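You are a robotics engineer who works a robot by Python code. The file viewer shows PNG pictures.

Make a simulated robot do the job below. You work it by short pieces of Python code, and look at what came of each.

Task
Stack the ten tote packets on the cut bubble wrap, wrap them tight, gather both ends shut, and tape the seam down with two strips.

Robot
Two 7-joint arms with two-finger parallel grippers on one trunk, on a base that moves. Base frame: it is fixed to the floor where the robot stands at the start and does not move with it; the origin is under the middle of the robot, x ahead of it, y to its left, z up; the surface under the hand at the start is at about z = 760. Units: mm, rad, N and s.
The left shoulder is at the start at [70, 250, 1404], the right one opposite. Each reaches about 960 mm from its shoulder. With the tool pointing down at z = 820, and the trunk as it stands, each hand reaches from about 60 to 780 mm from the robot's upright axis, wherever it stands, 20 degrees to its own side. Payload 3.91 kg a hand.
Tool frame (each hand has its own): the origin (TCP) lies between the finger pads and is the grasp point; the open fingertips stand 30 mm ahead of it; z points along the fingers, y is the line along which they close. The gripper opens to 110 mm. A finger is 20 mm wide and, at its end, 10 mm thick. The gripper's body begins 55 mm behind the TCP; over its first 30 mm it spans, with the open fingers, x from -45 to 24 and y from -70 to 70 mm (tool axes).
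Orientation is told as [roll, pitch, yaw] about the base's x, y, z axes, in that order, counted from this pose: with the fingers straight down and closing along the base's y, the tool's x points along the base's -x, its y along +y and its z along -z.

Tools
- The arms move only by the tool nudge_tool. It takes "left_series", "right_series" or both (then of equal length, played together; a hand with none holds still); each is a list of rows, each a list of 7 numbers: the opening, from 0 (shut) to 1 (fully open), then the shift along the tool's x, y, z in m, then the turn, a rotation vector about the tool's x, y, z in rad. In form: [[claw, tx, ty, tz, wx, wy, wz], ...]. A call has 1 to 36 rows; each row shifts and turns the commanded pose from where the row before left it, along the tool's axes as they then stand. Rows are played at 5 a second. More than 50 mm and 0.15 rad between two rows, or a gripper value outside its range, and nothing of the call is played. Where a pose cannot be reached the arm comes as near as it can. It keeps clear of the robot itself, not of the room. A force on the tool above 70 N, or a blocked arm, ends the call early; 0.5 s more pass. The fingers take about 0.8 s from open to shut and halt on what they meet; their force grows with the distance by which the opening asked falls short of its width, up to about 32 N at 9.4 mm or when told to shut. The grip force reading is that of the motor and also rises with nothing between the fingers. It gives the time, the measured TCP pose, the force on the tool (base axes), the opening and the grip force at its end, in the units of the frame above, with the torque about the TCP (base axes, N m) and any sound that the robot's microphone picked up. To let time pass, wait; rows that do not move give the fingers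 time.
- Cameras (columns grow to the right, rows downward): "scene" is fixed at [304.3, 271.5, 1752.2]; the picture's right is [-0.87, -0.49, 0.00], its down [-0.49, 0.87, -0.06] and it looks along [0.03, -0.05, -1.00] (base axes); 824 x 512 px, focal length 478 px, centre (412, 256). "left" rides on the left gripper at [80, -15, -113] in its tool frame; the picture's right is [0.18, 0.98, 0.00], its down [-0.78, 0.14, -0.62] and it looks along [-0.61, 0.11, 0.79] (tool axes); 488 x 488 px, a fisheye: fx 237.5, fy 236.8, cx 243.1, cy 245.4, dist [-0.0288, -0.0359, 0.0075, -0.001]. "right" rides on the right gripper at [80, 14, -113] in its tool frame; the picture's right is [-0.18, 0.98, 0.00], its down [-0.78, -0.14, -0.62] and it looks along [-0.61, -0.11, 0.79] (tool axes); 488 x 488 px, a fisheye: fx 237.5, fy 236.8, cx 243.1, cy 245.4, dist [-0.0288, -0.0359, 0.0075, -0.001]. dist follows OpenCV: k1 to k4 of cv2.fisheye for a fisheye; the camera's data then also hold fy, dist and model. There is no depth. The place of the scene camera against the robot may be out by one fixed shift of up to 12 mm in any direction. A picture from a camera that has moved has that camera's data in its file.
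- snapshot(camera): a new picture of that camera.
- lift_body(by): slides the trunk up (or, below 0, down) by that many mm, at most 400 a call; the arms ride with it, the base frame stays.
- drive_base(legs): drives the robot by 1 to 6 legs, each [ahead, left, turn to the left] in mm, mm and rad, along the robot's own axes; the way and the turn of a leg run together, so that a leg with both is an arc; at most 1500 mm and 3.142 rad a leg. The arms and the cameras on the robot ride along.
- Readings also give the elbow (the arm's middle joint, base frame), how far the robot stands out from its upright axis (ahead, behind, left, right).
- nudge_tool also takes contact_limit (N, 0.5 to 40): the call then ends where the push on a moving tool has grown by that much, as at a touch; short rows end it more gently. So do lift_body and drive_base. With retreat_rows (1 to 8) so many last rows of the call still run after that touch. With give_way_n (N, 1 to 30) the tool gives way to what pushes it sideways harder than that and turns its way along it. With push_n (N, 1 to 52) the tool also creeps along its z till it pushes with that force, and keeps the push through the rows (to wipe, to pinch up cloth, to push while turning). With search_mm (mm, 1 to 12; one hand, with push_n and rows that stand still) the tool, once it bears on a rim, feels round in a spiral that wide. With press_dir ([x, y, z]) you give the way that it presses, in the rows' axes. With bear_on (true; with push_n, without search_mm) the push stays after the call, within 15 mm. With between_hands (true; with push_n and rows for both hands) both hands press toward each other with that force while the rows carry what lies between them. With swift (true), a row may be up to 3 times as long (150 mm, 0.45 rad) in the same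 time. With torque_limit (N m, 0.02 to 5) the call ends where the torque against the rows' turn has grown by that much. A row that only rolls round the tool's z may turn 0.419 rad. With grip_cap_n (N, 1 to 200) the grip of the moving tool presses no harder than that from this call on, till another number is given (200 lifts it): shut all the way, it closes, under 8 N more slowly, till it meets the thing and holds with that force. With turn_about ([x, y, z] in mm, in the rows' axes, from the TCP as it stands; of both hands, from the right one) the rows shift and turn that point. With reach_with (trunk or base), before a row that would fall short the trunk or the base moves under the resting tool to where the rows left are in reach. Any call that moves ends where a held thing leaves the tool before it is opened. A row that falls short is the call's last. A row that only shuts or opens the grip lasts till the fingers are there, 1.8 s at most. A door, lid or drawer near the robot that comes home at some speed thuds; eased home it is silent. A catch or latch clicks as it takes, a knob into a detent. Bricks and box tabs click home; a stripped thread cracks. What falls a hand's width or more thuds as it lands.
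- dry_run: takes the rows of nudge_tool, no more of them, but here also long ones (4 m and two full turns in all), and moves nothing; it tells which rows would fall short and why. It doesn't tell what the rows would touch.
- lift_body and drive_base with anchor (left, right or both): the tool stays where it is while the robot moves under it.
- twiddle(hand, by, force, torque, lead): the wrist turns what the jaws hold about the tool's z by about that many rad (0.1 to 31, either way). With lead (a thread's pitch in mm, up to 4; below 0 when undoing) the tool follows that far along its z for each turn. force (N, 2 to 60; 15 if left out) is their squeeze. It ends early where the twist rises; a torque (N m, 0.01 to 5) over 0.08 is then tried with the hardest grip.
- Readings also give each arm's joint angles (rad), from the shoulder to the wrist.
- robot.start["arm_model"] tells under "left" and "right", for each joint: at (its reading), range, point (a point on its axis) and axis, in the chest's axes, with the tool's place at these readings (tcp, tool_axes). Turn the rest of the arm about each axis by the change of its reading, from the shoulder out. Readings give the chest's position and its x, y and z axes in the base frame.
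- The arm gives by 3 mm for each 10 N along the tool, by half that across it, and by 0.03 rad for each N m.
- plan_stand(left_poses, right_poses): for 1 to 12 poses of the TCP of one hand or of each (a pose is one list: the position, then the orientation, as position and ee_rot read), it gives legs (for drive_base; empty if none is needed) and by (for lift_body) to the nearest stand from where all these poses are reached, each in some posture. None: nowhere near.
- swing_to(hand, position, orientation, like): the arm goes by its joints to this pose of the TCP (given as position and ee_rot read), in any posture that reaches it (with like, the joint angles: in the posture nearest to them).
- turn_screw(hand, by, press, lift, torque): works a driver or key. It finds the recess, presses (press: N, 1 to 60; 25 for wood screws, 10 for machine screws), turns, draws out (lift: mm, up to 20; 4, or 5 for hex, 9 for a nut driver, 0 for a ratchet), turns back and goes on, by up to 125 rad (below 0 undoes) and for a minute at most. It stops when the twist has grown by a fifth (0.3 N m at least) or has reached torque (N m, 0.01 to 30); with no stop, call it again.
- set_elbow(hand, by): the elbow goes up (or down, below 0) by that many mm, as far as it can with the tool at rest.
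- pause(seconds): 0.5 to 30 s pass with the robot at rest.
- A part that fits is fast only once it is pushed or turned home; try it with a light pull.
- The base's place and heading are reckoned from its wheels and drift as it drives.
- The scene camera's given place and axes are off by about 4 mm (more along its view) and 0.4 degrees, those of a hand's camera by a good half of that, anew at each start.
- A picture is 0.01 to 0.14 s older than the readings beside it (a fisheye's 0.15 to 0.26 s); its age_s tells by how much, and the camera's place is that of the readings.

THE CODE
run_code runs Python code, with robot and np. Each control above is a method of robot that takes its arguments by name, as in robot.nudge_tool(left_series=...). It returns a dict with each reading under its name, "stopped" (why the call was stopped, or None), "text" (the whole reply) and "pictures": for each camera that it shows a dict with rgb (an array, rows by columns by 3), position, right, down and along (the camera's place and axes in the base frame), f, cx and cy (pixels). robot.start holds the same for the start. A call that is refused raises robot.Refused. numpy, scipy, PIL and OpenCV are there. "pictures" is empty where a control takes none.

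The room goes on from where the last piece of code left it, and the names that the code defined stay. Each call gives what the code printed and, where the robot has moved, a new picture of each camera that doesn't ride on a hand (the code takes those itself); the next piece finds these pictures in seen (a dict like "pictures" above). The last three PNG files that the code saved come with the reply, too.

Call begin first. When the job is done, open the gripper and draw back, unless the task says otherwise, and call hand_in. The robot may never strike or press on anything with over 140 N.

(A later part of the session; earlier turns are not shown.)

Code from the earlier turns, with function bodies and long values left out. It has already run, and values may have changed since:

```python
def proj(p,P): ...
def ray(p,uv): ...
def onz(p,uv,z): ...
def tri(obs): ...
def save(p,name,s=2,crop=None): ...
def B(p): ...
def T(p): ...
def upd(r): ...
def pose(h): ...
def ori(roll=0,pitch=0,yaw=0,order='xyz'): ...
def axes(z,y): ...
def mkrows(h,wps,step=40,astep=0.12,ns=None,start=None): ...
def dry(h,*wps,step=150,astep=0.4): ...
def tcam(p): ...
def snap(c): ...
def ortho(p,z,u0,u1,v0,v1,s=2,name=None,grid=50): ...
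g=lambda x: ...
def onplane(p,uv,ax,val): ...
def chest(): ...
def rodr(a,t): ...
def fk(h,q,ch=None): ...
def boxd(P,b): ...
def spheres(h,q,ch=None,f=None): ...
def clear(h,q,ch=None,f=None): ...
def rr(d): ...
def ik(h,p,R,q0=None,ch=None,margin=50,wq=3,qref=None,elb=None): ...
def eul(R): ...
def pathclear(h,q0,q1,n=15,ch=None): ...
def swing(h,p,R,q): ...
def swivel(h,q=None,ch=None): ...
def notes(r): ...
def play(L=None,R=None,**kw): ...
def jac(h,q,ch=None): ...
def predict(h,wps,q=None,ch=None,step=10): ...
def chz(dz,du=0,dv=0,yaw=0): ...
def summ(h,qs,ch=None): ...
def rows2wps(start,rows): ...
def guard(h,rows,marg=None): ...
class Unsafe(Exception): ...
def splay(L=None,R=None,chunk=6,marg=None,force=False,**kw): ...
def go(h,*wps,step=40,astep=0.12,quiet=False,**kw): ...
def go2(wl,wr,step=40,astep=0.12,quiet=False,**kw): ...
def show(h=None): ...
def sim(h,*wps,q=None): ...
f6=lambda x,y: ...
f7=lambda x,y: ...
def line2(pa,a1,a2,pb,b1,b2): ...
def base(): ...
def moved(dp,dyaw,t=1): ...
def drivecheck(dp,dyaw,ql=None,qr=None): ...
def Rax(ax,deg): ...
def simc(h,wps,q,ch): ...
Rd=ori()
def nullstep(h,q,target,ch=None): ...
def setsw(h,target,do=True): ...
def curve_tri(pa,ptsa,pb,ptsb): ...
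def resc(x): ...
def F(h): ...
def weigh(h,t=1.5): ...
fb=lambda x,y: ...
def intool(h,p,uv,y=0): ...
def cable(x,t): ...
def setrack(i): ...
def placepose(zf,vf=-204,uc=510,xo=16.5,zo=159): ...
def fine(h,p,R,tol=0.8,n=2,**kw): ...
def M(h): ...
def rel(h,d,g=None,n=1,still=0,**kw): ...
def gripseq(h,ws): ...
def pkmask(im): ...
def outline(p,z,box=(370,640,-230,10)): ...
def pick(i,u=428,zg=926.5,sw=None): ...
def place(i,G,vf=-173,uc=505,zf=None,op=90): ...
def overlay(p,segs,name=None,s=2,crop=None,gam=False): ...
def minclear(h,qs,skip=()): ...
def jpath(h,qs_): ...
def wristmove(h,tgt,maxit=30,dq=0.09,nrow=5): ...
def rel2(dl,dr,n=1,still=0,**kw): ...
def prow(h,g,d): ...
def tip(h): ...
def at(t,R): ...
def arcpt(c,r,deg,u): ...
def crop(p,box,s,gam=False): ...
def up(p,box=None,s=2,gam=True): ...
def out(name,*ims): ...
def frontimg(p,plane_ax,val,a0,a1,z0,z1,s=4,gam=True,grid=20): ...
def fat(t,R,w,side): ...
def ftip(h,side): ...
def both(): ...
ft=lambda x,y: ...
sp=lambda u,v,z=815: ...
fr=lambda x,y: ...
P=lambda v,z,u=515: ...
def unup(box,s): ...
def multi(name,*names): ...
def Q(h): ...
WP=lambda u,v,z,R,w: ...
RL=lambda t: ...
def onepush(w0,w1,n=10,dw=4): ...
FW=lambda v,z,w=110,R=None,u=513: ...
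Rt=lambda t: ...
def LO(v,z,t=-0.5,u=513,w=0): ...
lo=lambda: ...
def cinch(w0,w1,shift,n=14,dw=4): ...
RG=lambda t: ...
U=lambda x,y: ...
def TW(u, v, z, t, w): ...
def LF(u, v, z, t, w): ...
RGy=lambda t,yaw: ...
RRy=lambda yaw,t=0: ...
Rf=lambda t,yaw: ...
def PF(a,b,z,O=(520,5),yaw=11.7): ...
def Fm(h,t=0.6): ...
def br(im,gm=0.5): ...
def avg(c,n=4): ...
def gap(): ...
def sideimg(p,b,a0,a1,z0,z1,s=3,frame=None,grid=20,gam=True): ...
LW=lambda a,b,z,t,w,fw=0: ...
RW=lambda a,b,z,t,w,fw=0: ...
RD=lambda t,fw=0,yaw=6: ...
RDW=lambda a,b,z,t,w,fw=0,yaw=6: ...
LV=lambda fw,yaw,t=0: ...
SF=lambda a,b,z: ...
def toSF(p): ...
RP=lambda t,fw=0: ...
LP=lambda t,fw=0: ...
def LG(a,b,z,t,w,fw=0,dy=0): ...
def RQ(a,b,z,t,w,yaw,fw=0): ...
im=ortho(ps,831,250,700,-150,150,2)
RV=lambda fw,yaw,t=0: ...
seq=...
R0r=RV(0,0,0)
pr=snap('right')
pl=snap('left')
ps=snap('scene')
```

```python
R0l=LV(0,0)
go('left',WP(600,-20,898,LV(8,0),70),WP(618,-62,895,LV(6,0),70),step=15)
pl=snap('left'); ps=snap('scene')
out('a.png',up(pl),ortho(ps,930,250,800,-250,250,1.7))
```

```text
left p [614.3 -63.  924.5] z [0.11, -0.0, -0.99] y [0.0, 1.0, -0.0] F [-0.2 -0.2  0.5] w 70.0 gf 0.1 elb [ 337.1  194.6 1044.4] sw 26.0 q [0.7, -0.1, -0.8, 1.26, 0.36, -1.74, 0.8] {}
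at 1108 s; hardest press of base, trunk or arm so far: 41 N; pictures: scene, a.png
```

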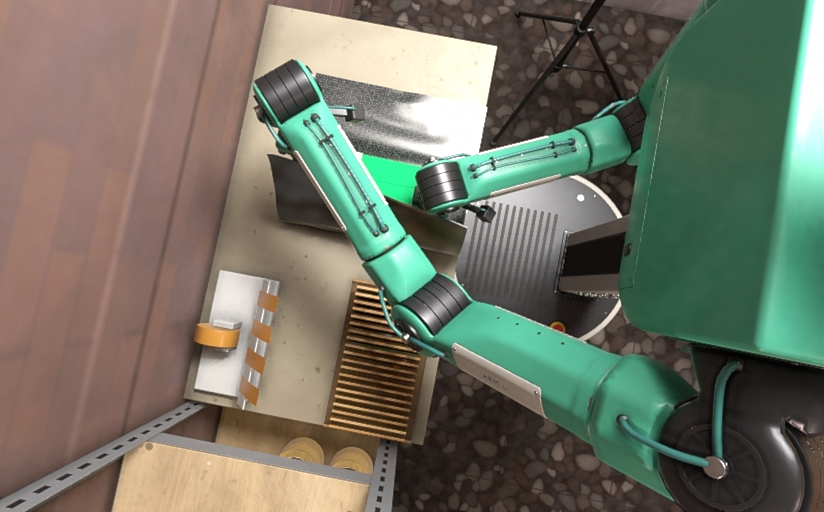

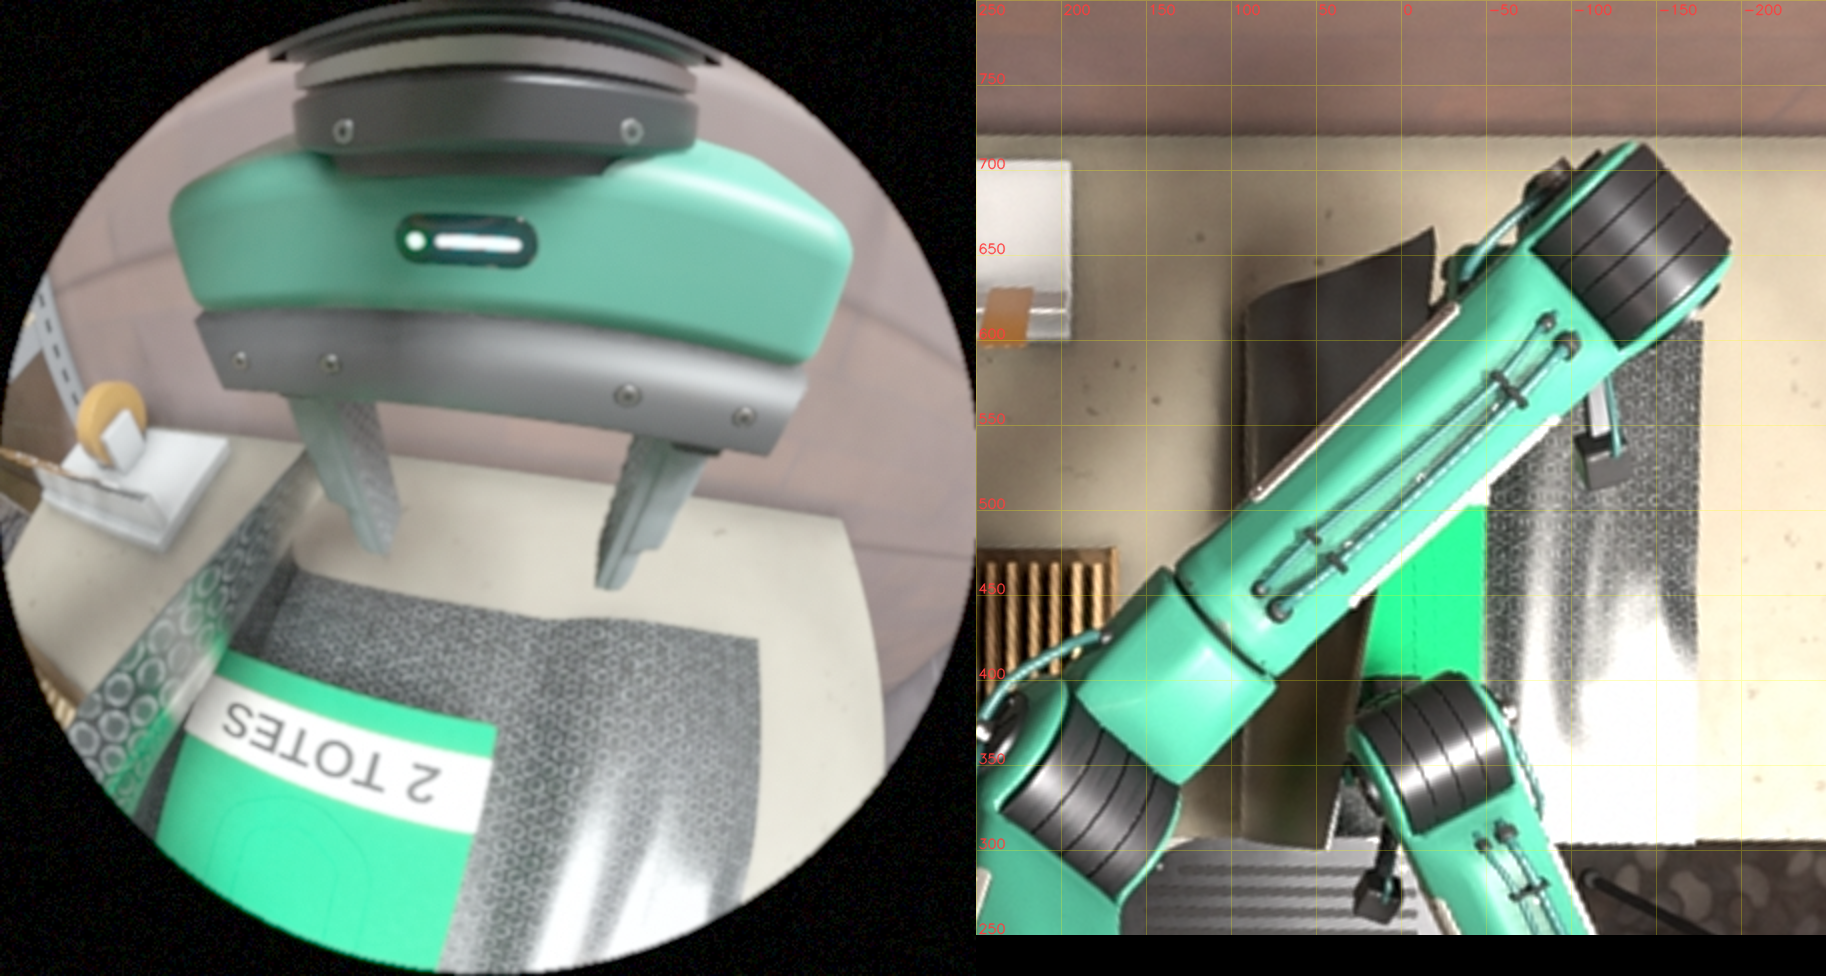

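```python
go('left',WP(612,-10,898,LV(8,0),70),step=15,quiet=True)
go2([WP(640,-10,898,LV(8,0),70)],[WP(391,-2,768,R0r,70)],step=5)
pr=snap('right'); pl=snap('left'); ps=snap('scene')
out('a.png',ortho(ps,763,250,800,-330,170,1.7),br(ortho(pr,764,300,480,-120,120,4),0.9))
```

```text
left p [635.7 -10.9 927.8] z [0.14, -0.0, -0.99] y [-0.0, 1.0, -0.0] F [-0.2  1.1  0.1] w 70.0 gf 0.1 elb [ 340.5  234.5 1044.1] sw 29.1 q [0.7, 0.0, -0.78, 1.31, 0.39, -1.72, 0.75] {}
right p [388.9  -0.9 798.1] z [0.0, -0.0, -1.0] y [0.0, 1.0, -0.0] F [-0.6 -0.1  0.3] w 70.2 gf 0.1 elb [  61.5 -172.   946. ] sw -14.2 q [-0.07, -0.17, -0.51, 1.72, -0.19, -1.74, 0.48] {'soft': 72}
at 1111 s; hardest press of base, trunk or arm so far: 41 N; pictures: scene, a.png
```

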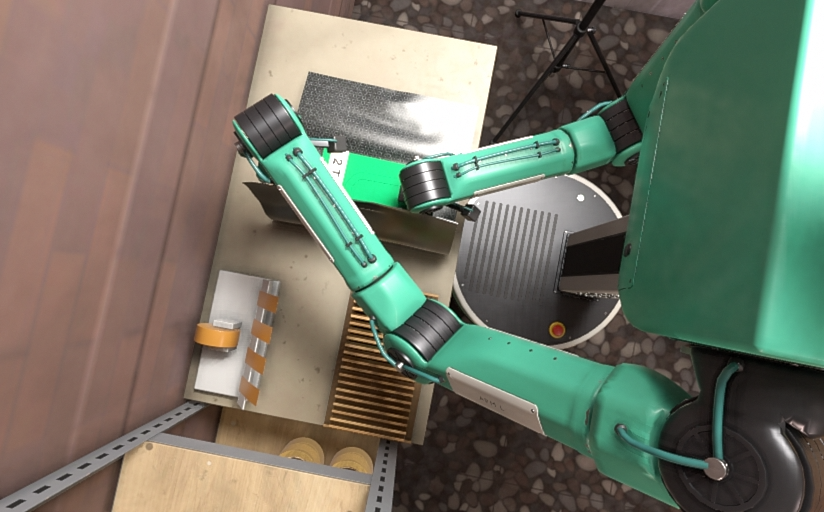

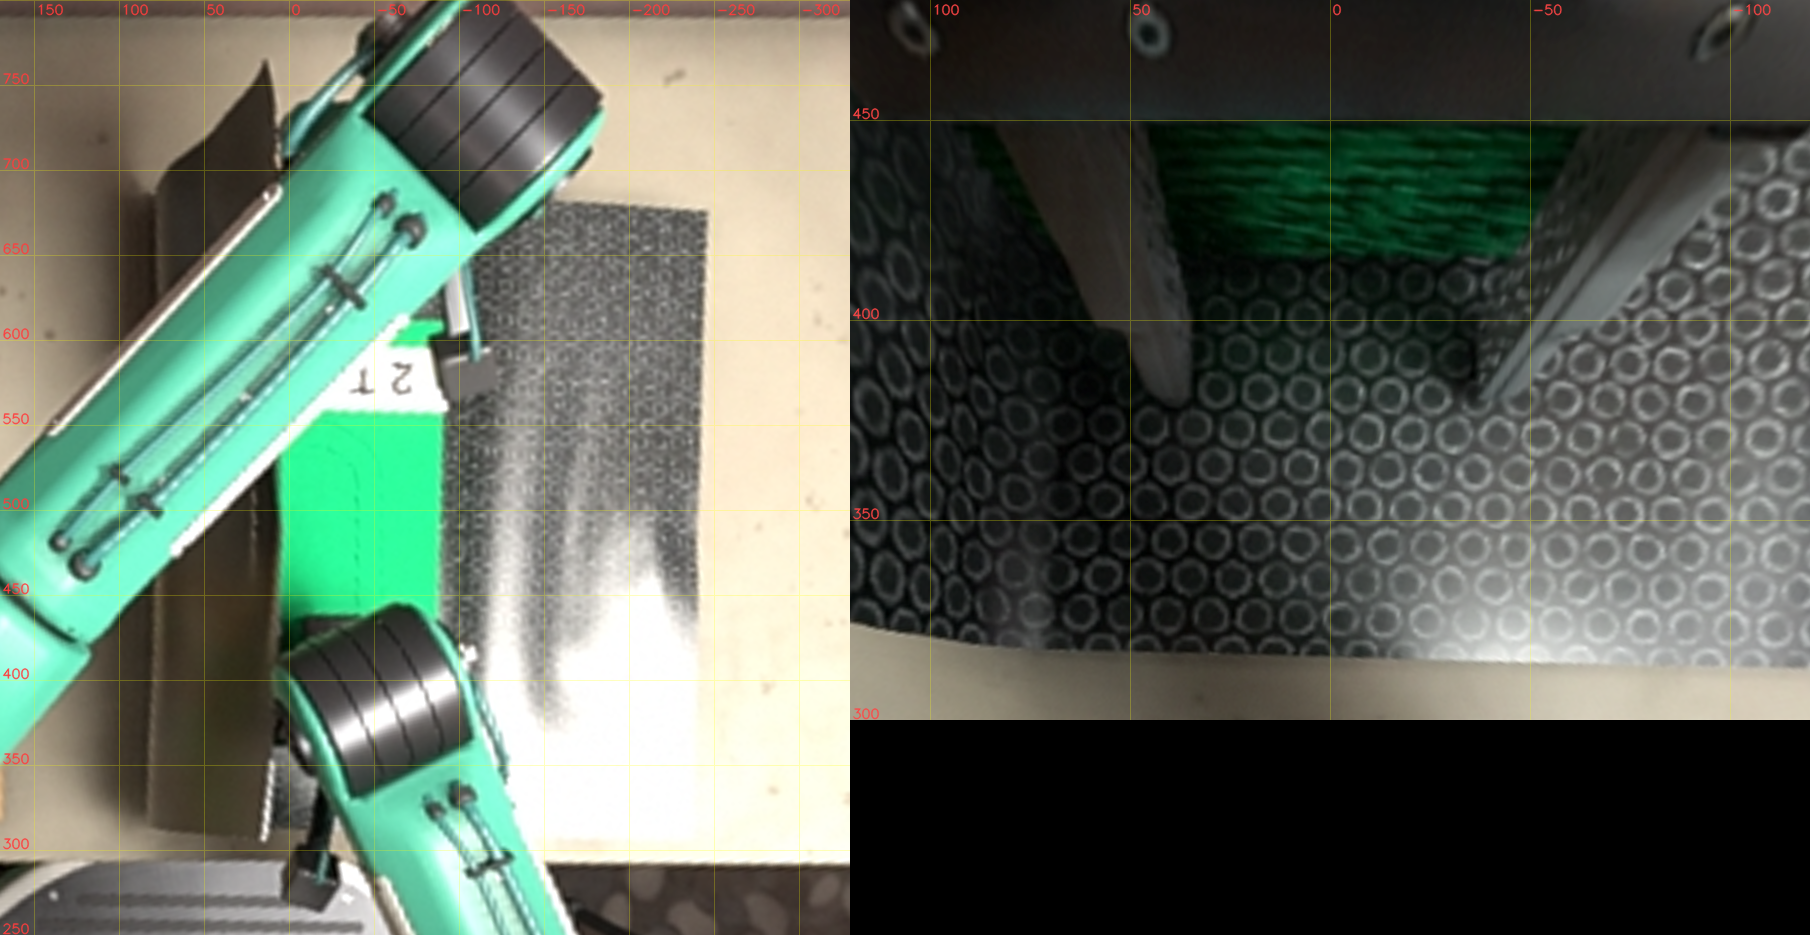

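```python
gripseq('left',[90,110,110,110])
Rm1=LV(0,-1.2)
go('left',WP(634,-10,870,LV(3,-1),110),WP(632,-9,800,Rm1,110),step=15,contact_limit=5)
gripseq('left',[90,70,70])
w=WP(628,-4,768,Rm1,70); go('left',w,step=12,quiet=True); fine('left',w[0],w[1]); print(tip('left'),np.round(F('left'),1))
pl=snap('left'); pr=snap('right')
out('a.png',up(pl),up(pr))
```

```text
left p [632.7  -8.4 828.5] z [0.0, 0.01, -1.0] y [0.02, 1.0, 0.01] F [0.1 0.6 0.2] w 110.2 gf 0.1 elb [ 334.6  213.5 1042.2] sw 27.8 q [0.69, -0.06, -0.78, 1.0, 0.42, -1.57, 0.65] {}
[627.9  -4.6 768.4] [ 0.6 -0.5 -0.6]
at 1121 s; hardest press of base, trunk or arm so far: 41 N; pictures: scene, a.png
```

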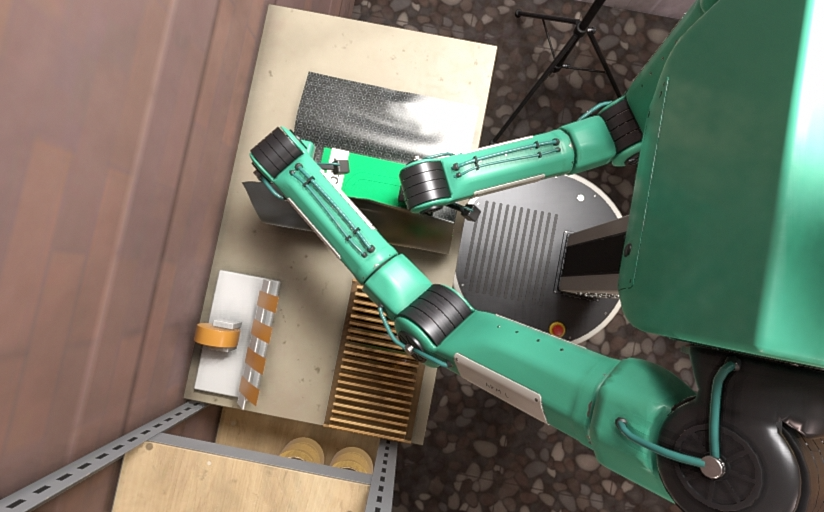

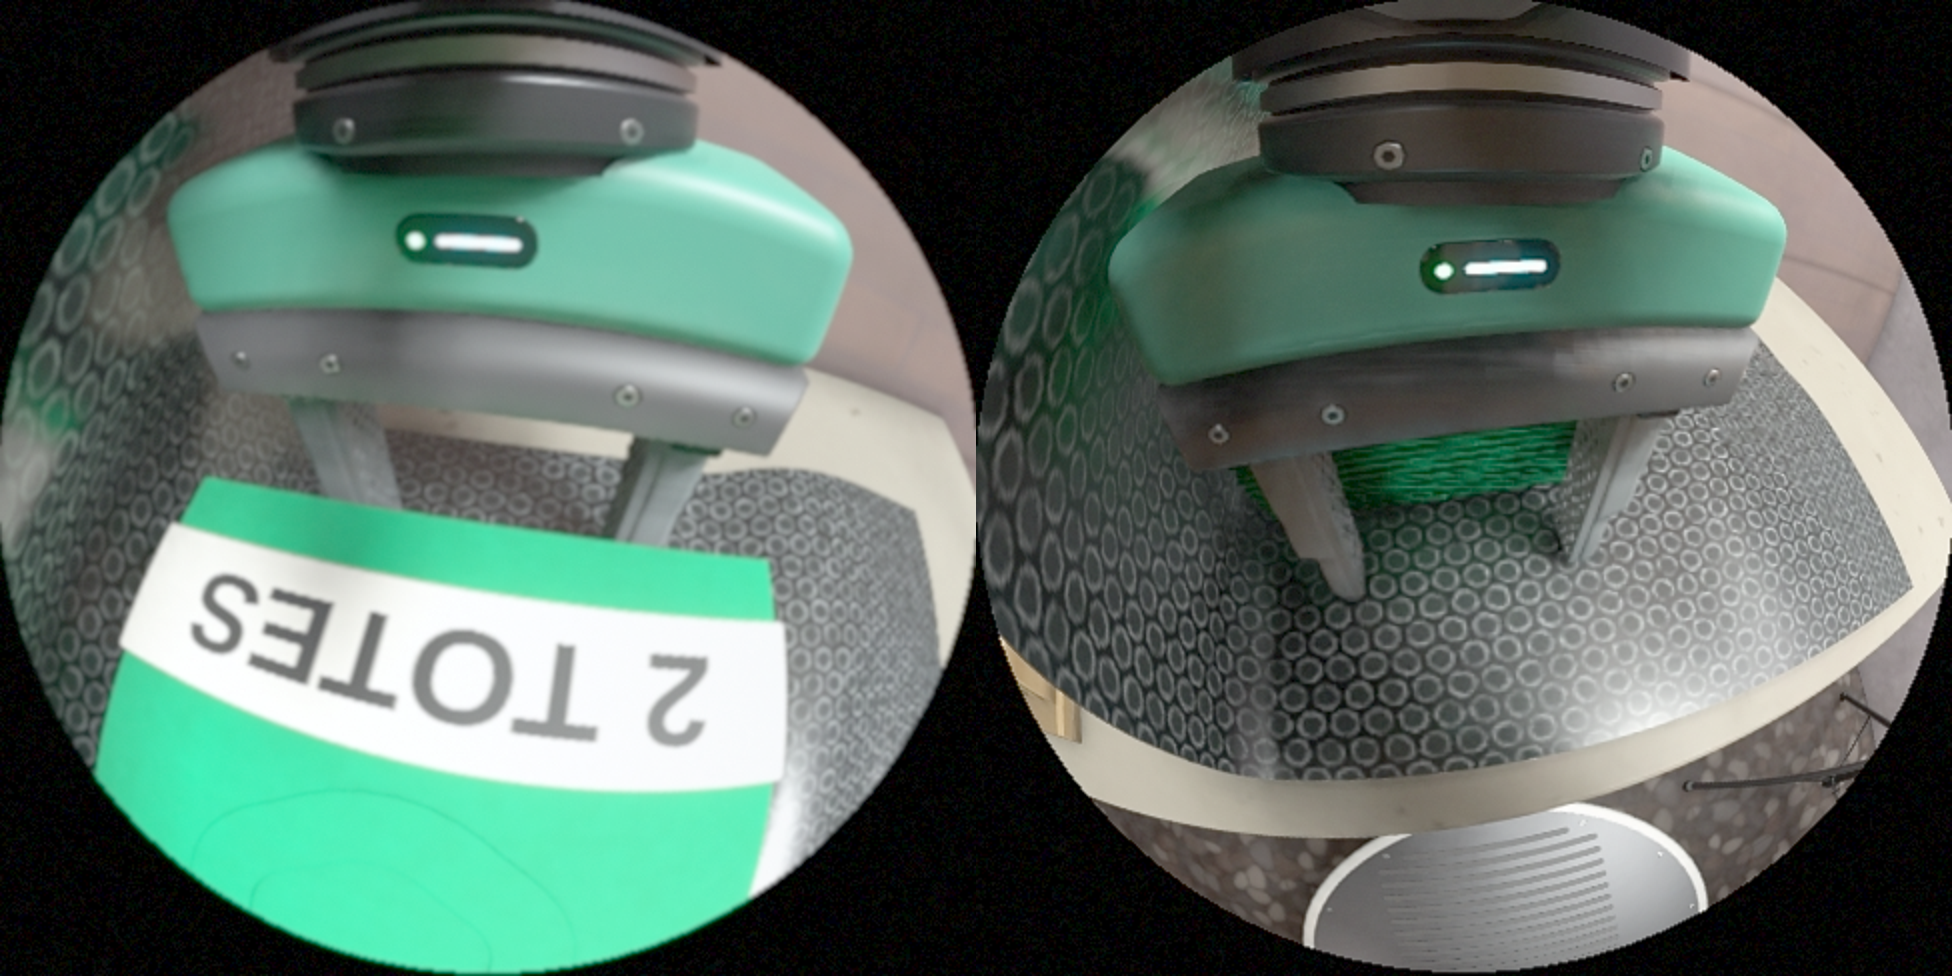

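```python
Rm1r=RV(0,-1.2,0)
w=WP(390,-2,767,Rm1r,70); fine('right',w[0],w[1])
r=rel('right',(0,0,-7),n=5,contact_limit=5)
for i in range(4):
    rel('right',(0,0,-1.5),n=1,still=2)
    if F('right')[2]>10: break
print(tip('right'),np.round(F('right'),1))
for u in (619,613,609,606,603):
    go('left',WP(u,-5,768,Rm1,70),step=3,quiet=True); print(tip('left'),np.round(F('left'),1),np.round(F('right'),1))
    if F('left')[0]>5: break
pl=snap('left'); pr=snap('right')
out('a.png',up(pl),up(pr)); out('b.png',br(ortho(pr,764,300,480,-120,120,4),0.9),br(ortho(pl,764,560,740,-120,120,4),0.9))
```

```text
NOTE: ["stopped in row 5 (right hand): the force on the tool changed by as much as was asked; the commanded pose now lies on the row's line, as far along as the tool got"]
[387.1  -1.8 763.8] [-2.3 -1.2 15.1]
[621.2  -3.8 770.1] [ 3.9 -0.6  4.1] [-2.2 -1.2 14.7]
[613.9  -5.3 768.7] [ 4.9 -0.7  3.7] [-2.1 -1.3 14.1]
[610.7  -5.5 768.4] [9.7 2.1 6.3] [-6.1 -1.6 15.2]
at 1129 s; hardest press of base, trunk or arm so far: 41 N; pictures: scene, a.png, b.png
```

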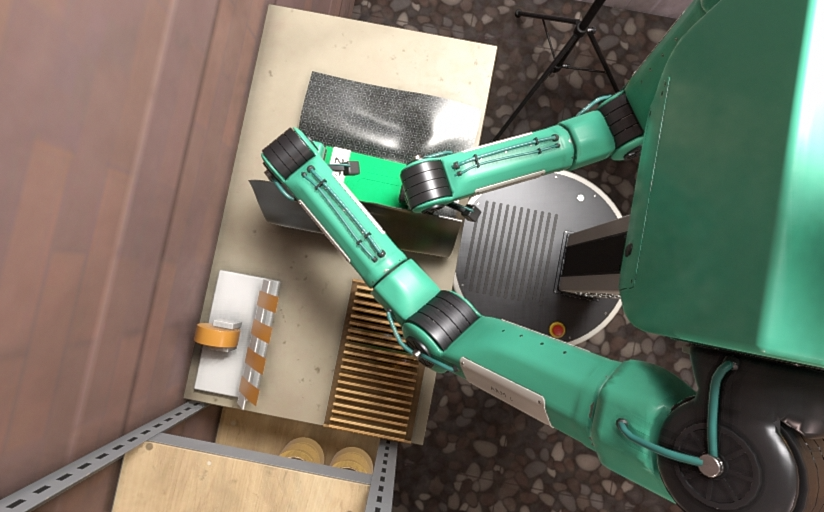

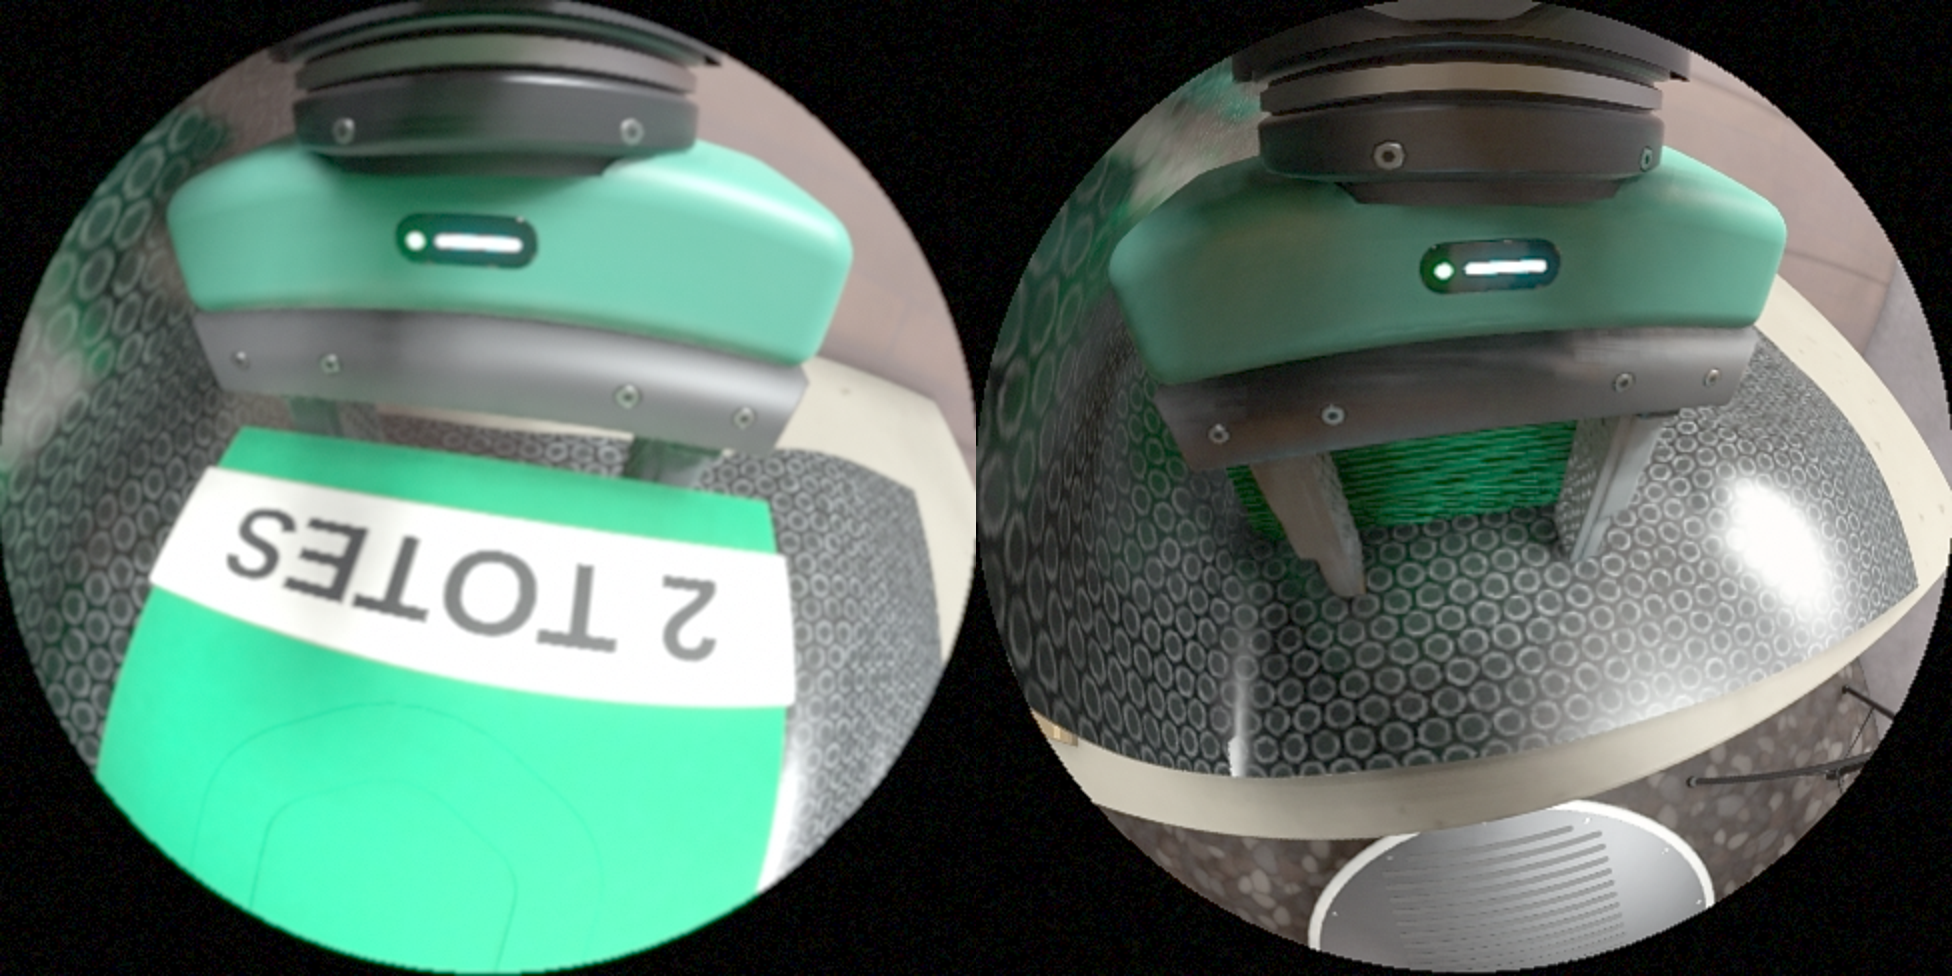

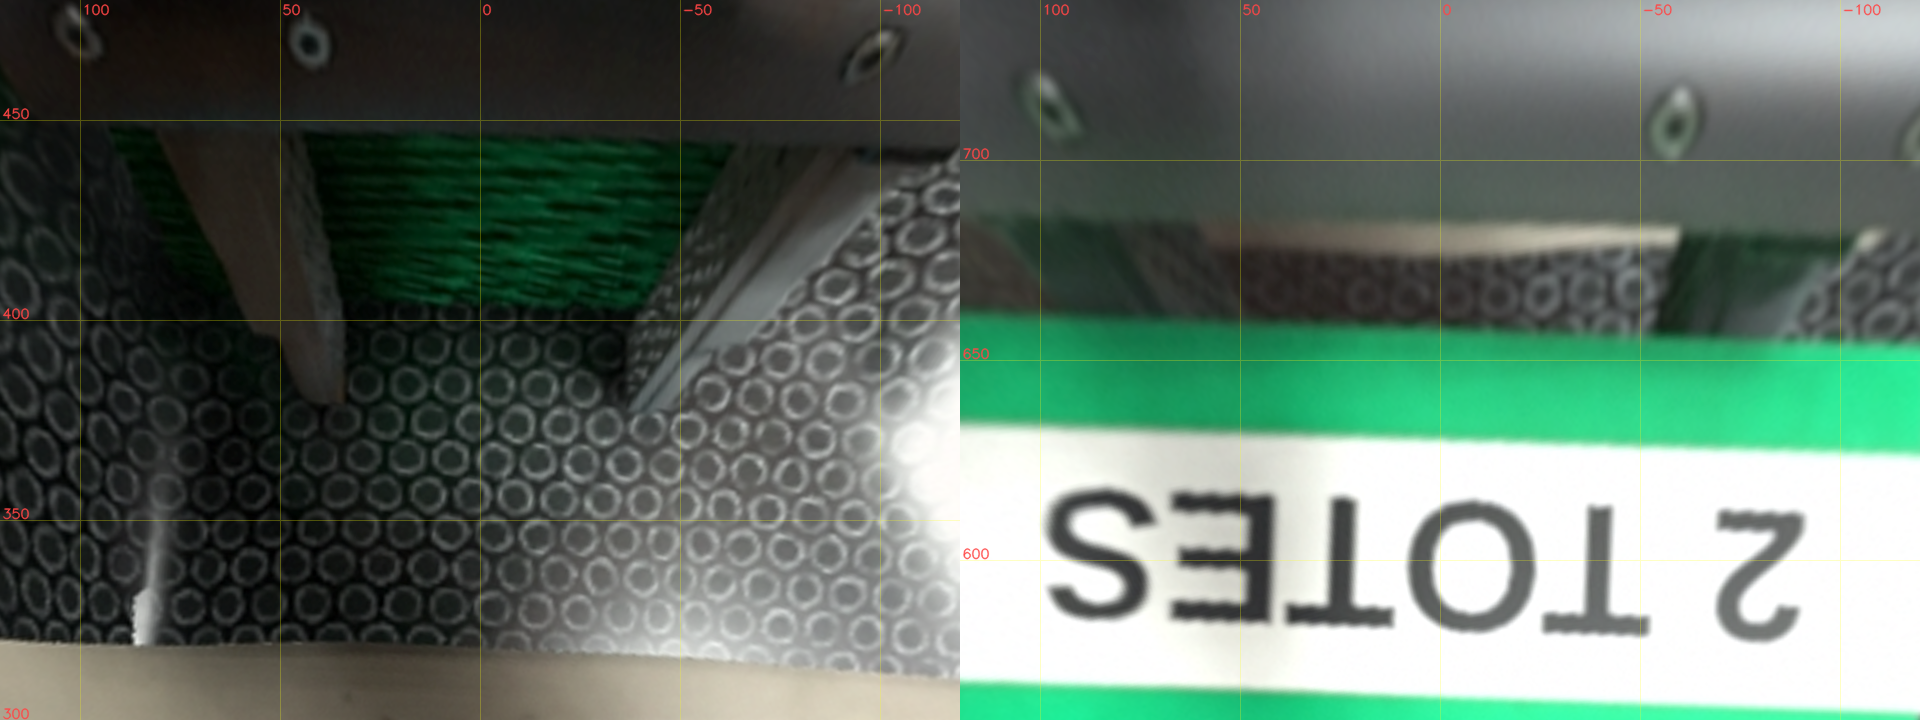

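```python
go2([WP(620,-6,772,Rm1,70)],[WP(383,-2,770,Rm1r,70)],step=5,quiet=True)
go('left',WP(628,-14,785,Rm1,110),WP(628,-20,850,LV(3,-1),110),WP(635,-50,890,LV(8,0),80),WP(640,-80,905,LV(10,0),50),WP(650,-90,975,LV(16,0),40),WP(640,120,985,LV(16,0),40),step=20)
go('right',WP(378,-20,790,RV(3,0,0),70),WP(375,-70,810,RV(8,8,6),50),WP(385,-130,835,RV(10,25,10),30),step=20)
robot.pause(seconds=0.8)
ps=snap('scene'); pr=snap('right')
out('a.png',up(pr),ortho(ps,763,250,800,-330,170,1.7))
```

```text
left p [ 633.1  118.2 1013.2] z [0.28, 0.0, -0.96] y [-0.0, 1.0, 0.0] F [ 0.5 -0.7  0.7] w 40.0 gf 0.0 elb [ 322.6  336.5 1042. ] sw 32.7 q [0.66, 0.25, -0.64, 1.69, 0.43, -1.84, 0.67] {}
Traceback (most recent call last):
  File "code254", line 3, in <module>
    go('right',WP(378,-20,790,RV(3,0,0),70),WP(375,-70,810,RV(8,8,6),50),WP(385,-130,835,RV(10,25,10),30),step=20)
    ~~^^^^^^^^^^^^^^^^^^^^^^^^^^^^^^^^^^^^^^^^^^^^^^^^^^^^^^^^^^^^^^^^^^^^^^^^^^^^^^^^^^^^^^^^^^^^^^^^^^^^^^^^^^^^
  File "code17", line 39, in go
    r=splay(L=rows,**kw) if h=='left' else splay(R=rows,**kw)
                                           ~~~~~^^^^^^^^^^^^^
  File "code17", line 32, in splay
    if bad: raise Unsafe(f'{h} at row {i}/{n}: {bad}')
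            ^^^^^^^^^^^^^^^^^^^^^^^^^^^^^^^^^^^^^^^^^^
Unsafe: right at row 0/9: {'soft': 2}
at 1142 s; hardest press of base, trunk or arm so far: 41 N; pictures: scene
```

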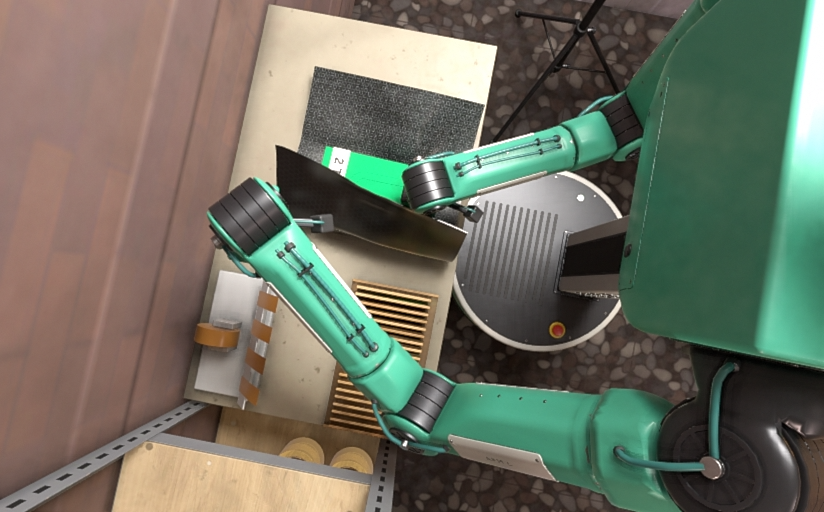

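```python
seq=[WP(378,-20,790,RV(3,0,0),70),WP(378,-70,810,RV(6,-5,4),50),WP(382,-135,830,RV(8,-8,6),30)]
sim('right',*seq)
for s_ in seq: go('right',s_,step=20)
robot.pause(seconds=0.8)
ps=snap('scene'); pr=snap('right')
out('a.png',up(pr),ortho(ps,763,250,800,-330,170,1.7))
```

```text
right {'soft': 69, 'soft2': 43} lim [0.96, 0.26, 2.02, 0.41, 2.69, 0.25, 2.48] q [-0.19, 0.04, -0.31, 2.11, 0.01, -1.74, 0.45] elb [   9.8 -261.2  942.4] -1.8
right p [376.1 -18.6 819.9] z [0.05, -0.0, -1.0] y [0.01, 1.0, -0.0] F [-1.1 -0.2  1.1] w 70.0 gf 0.0 elb [  47.7 -200.1  943.5] sw -10.9 q [-0.1, -0.1, -0.55, 1.84, -0.18, -1.76, 0.51] {'soft': 71}
right p [374.4 -73.2 839.6] z [0.11, 0.06, -0.99] y [0.07, 0.99, 0.07] F [-0.6  0.3  0.3] w 49.9 gf 0.1 elb [  18.4 -227.3  941.7] sw -8.1 q [-0.17, -0.03, -0.44, 2.0, -0.09, -1.73, 0.48] {'soft': 71, 'soft2': 70}
right p [ 377.3 -137.4  861.1] z [0.15, 0.09, -0.99] y [0.12, 0.99, 0.11] F [-0.1 -1.  -0.4] w 30.1 gf 0.0 elb [   9.7 -261.7  945.9] sw -2.0 q [-0.2, 0.04, -0.31, 2.12, 0.01, -1.74, 0.44] {'soft': 69, 'soft2': 40}
at 1146 s; hardest press of base, trunk or arm so far: 41 N; pictures: scene, a.png
```

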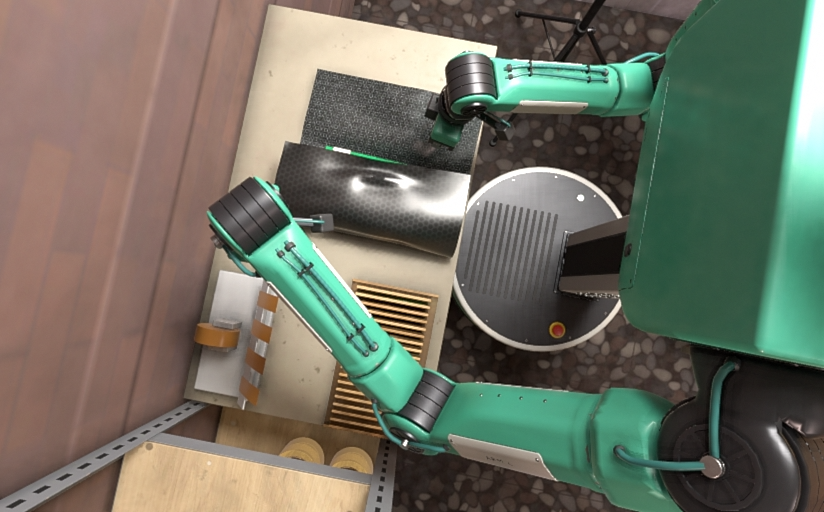

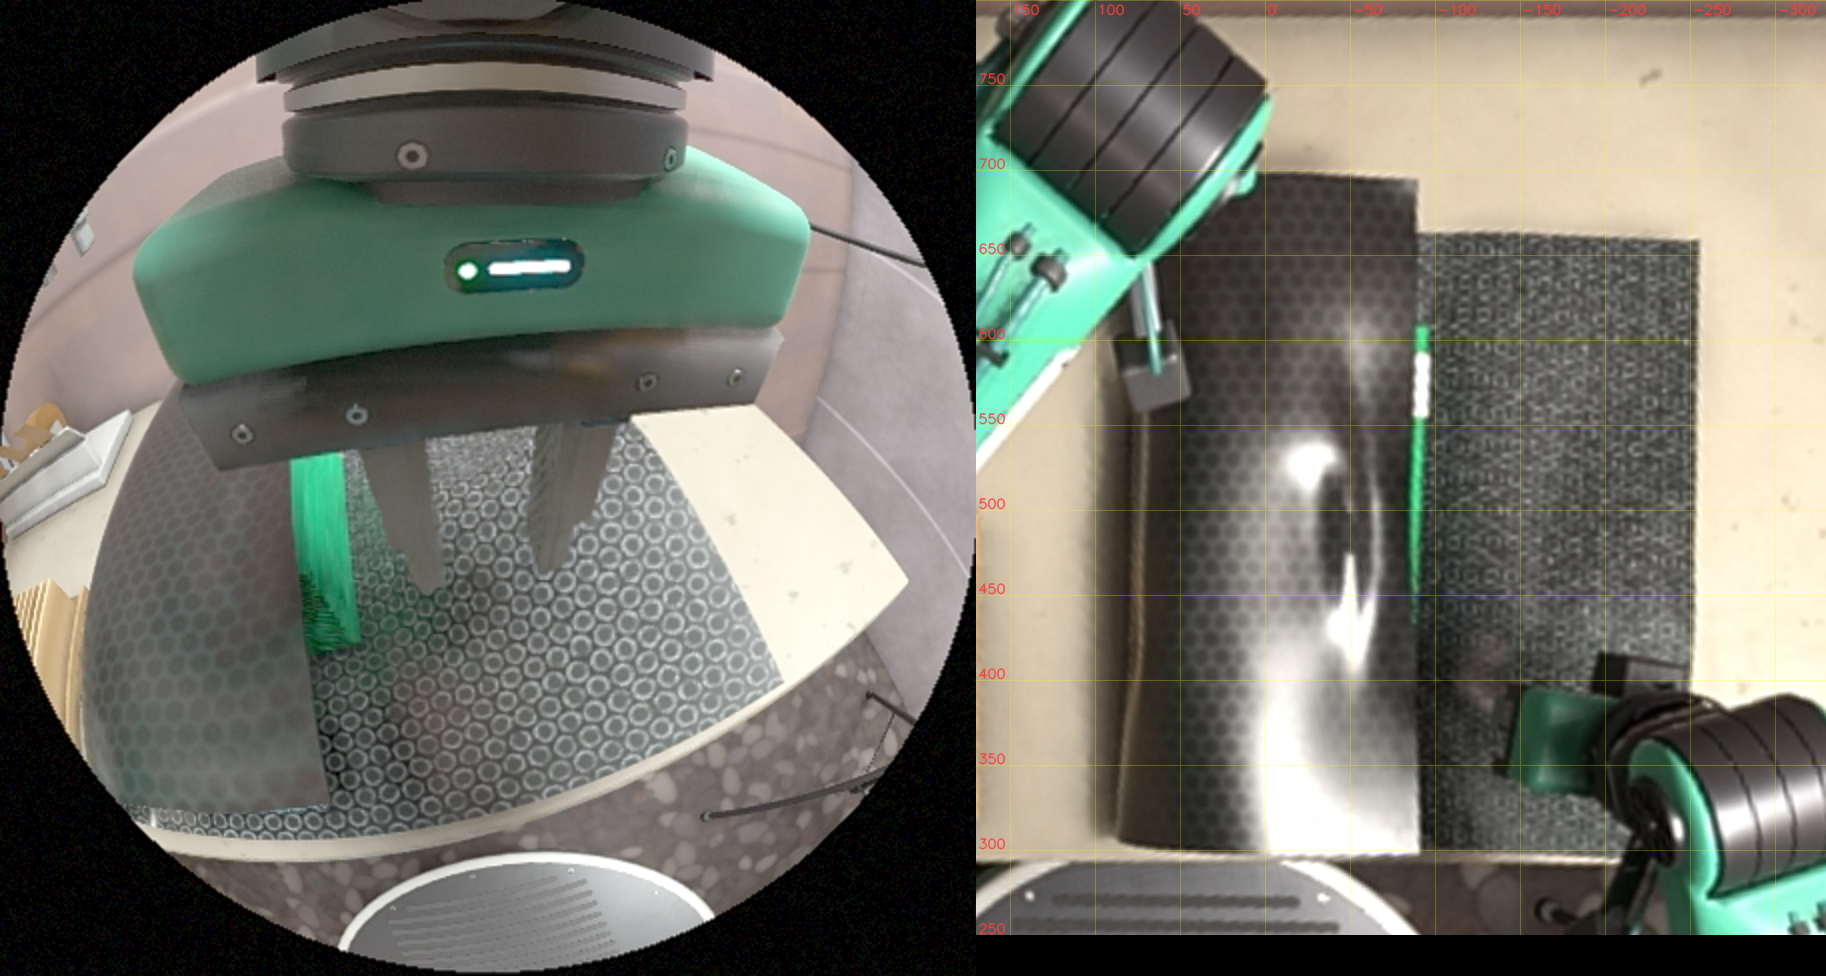

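```python
im0=br(ortho(pr,764,270,560,-280,0,3),0.9)
go('right',WP(470,-135,865,RV(10,-5,8),60),WP(560,-135,875,RV(10,0,10),100))
setsw('right',-12)
pr=snap('right')
out('a.png',im0,br(ortho(pr,764,440,730,-280,0,3),0.9))
```

```text
right p [ 554.  -141.2  901.9] z [0.18, 0.17, -0.97] y [-0.02, 0.99, 0.17] F [-1.   0.8 -0.8] w 100.1 gf 0.0 elb [ 181.7 -256.4  953.4] sw 4.5 q [0.23, 0.02, -0.22, 1.78, 0.2, -1.78, 0.27] {'soft': 72}
right swivel 4.5 dz 4.7
at 1148 s; hardest press of base, trunk or arm so far: 41 N; pictures: scene, a.png
```

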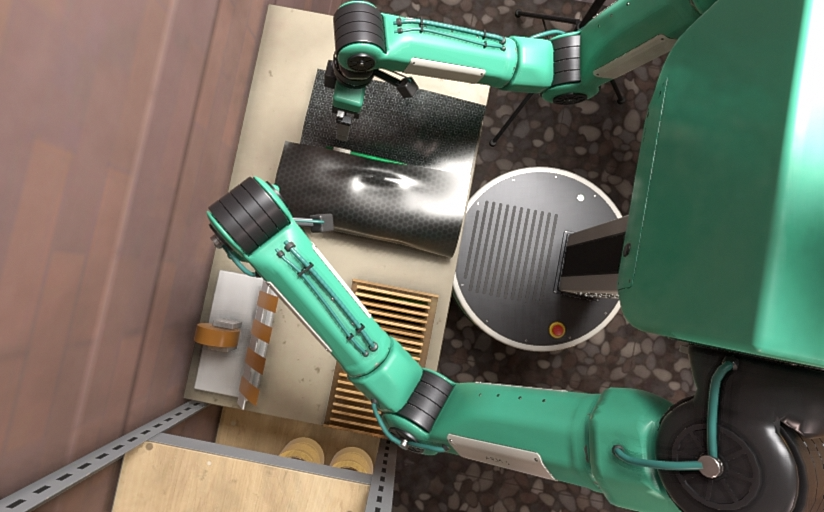

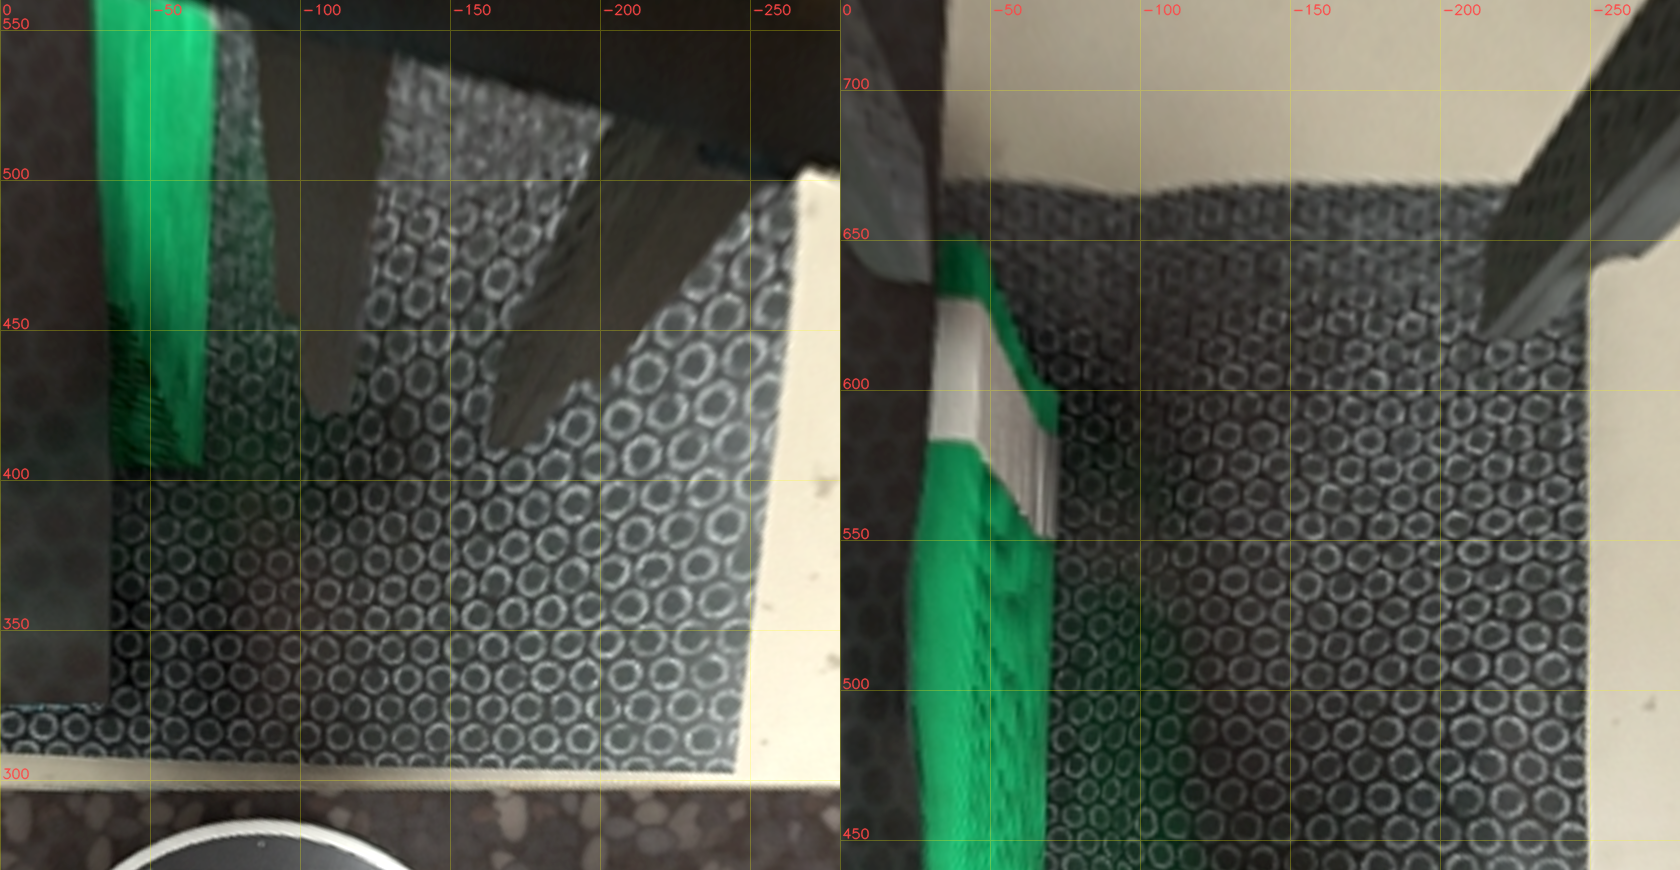

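```python
YAW=-1.3; OO=(500,-68.5)
seq=[RQ(100,-62,872,18,20,50,6),RQ(122,-50,840,22,8,90,0),RQ(122,-45,792,24,8,90,-4),RQ(122,8,792,24,8,90,-4),RQ(122,22,845,24,8,90,-2),RQ(122,68,872,24,8,90,0),RQ(120,70,772,22,8,90,-10)]
for i in (2,3,6,7): sim('right',*seq[:i])
go('left',(np.array([560,190,1000.]),LV(15,0,5),40),quiet=True)
for s_ in seq[:3]: go('right',s_)
pr=snap('right'); out('a.png',up(pr))
```

```text
right {'wall': 116, 'soft': 68, 'soft2': 93, 'cable': 73} lim [1.38, 0.42, 2.1, 0.74, 2.09, 0.23, 1.87] q [0.5, 0.24, -0.47, 1.36, 0.77, -1.56, -1.13] elb [ 275.7 -337.3 1004.7] 27.1
right {'wall': 109, 'soft': 68, 'soft2': 93, 'cable': 74} lim [1.38, 0.42, 2.1, 0.74, 2.06, 0.23, 1.8] q [0.52, 0.2, -0.47, 1.19, 0.8, -1.5, -1.2] elb [ 281.4 -322.1 1004.7] 26.2
right {'wall': 108, 'soft': 68, 'soft2': 93, 'cable': 74} lim [1.38, 0.42, 2.02, 0.74, 2.06, 0.23, 1.8] q [0.57, 0.07, -0.54, 1.33, 0.7, -1.57, -0.99] elb [ 301.  -267.7 1010.5] 21.0
right {'wall': 97, 'table': 115, 'soft': 68, 'soft2': 93, 'cable': 74} lim [1.38, 0.39, 2.01, 0.74, 2.06, 0.23, 1.8] q [0.63, -0.01, -0.55, 0.92, 0.73, -1.46, -1.12] elb [ 320.9 -235.3 1025.3] 20.5
right p [ 597.2 -142.5  901.3] z [0.1, 0.31, -0.95] y [-0.77, 0.63, 0.12] F [0.1 0.2 0.9] w 19.8 gf 0.0 elb [ 236.9 -320.7  981.3] sw 19.2 q [0.39, 0.19, -0.34, 1.6, 0.57, -1.68, -0.45] {'soft': 68}
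right p [ 622.  -132.7  868.1] z [0.01, 0.37, -0.93] y [-1.0, 0.02, -0.0] F [ 0.  -0.2 -0.2] w 7.3 gf 0.1 elb [ 274.8 -340.9 1006.2] sw 28.1 q [0.5, 0.25, -0.48, 1.38, 0.78, -1.56, -1.12] {'soft': 67, 'cable': 69}
right p [ 621.4 -127.8  817.7] z [-0.05, 0.41, -0.91] y [-1.0, 0.02, 0.07] F [0.2 0.6 0.3] w 7.3 gf 0.1 elb [ 275.2 -325.5 1004.2] sw 27.4 q [0.51, 0.22, -0.48, 1.21, 0.82, -1.5, -1.19] {'soft': 70, 'cable': 76}
at 1154 s; hardest press of base, trunk or arm so far: 41 N; pictures: scene, a.png
```

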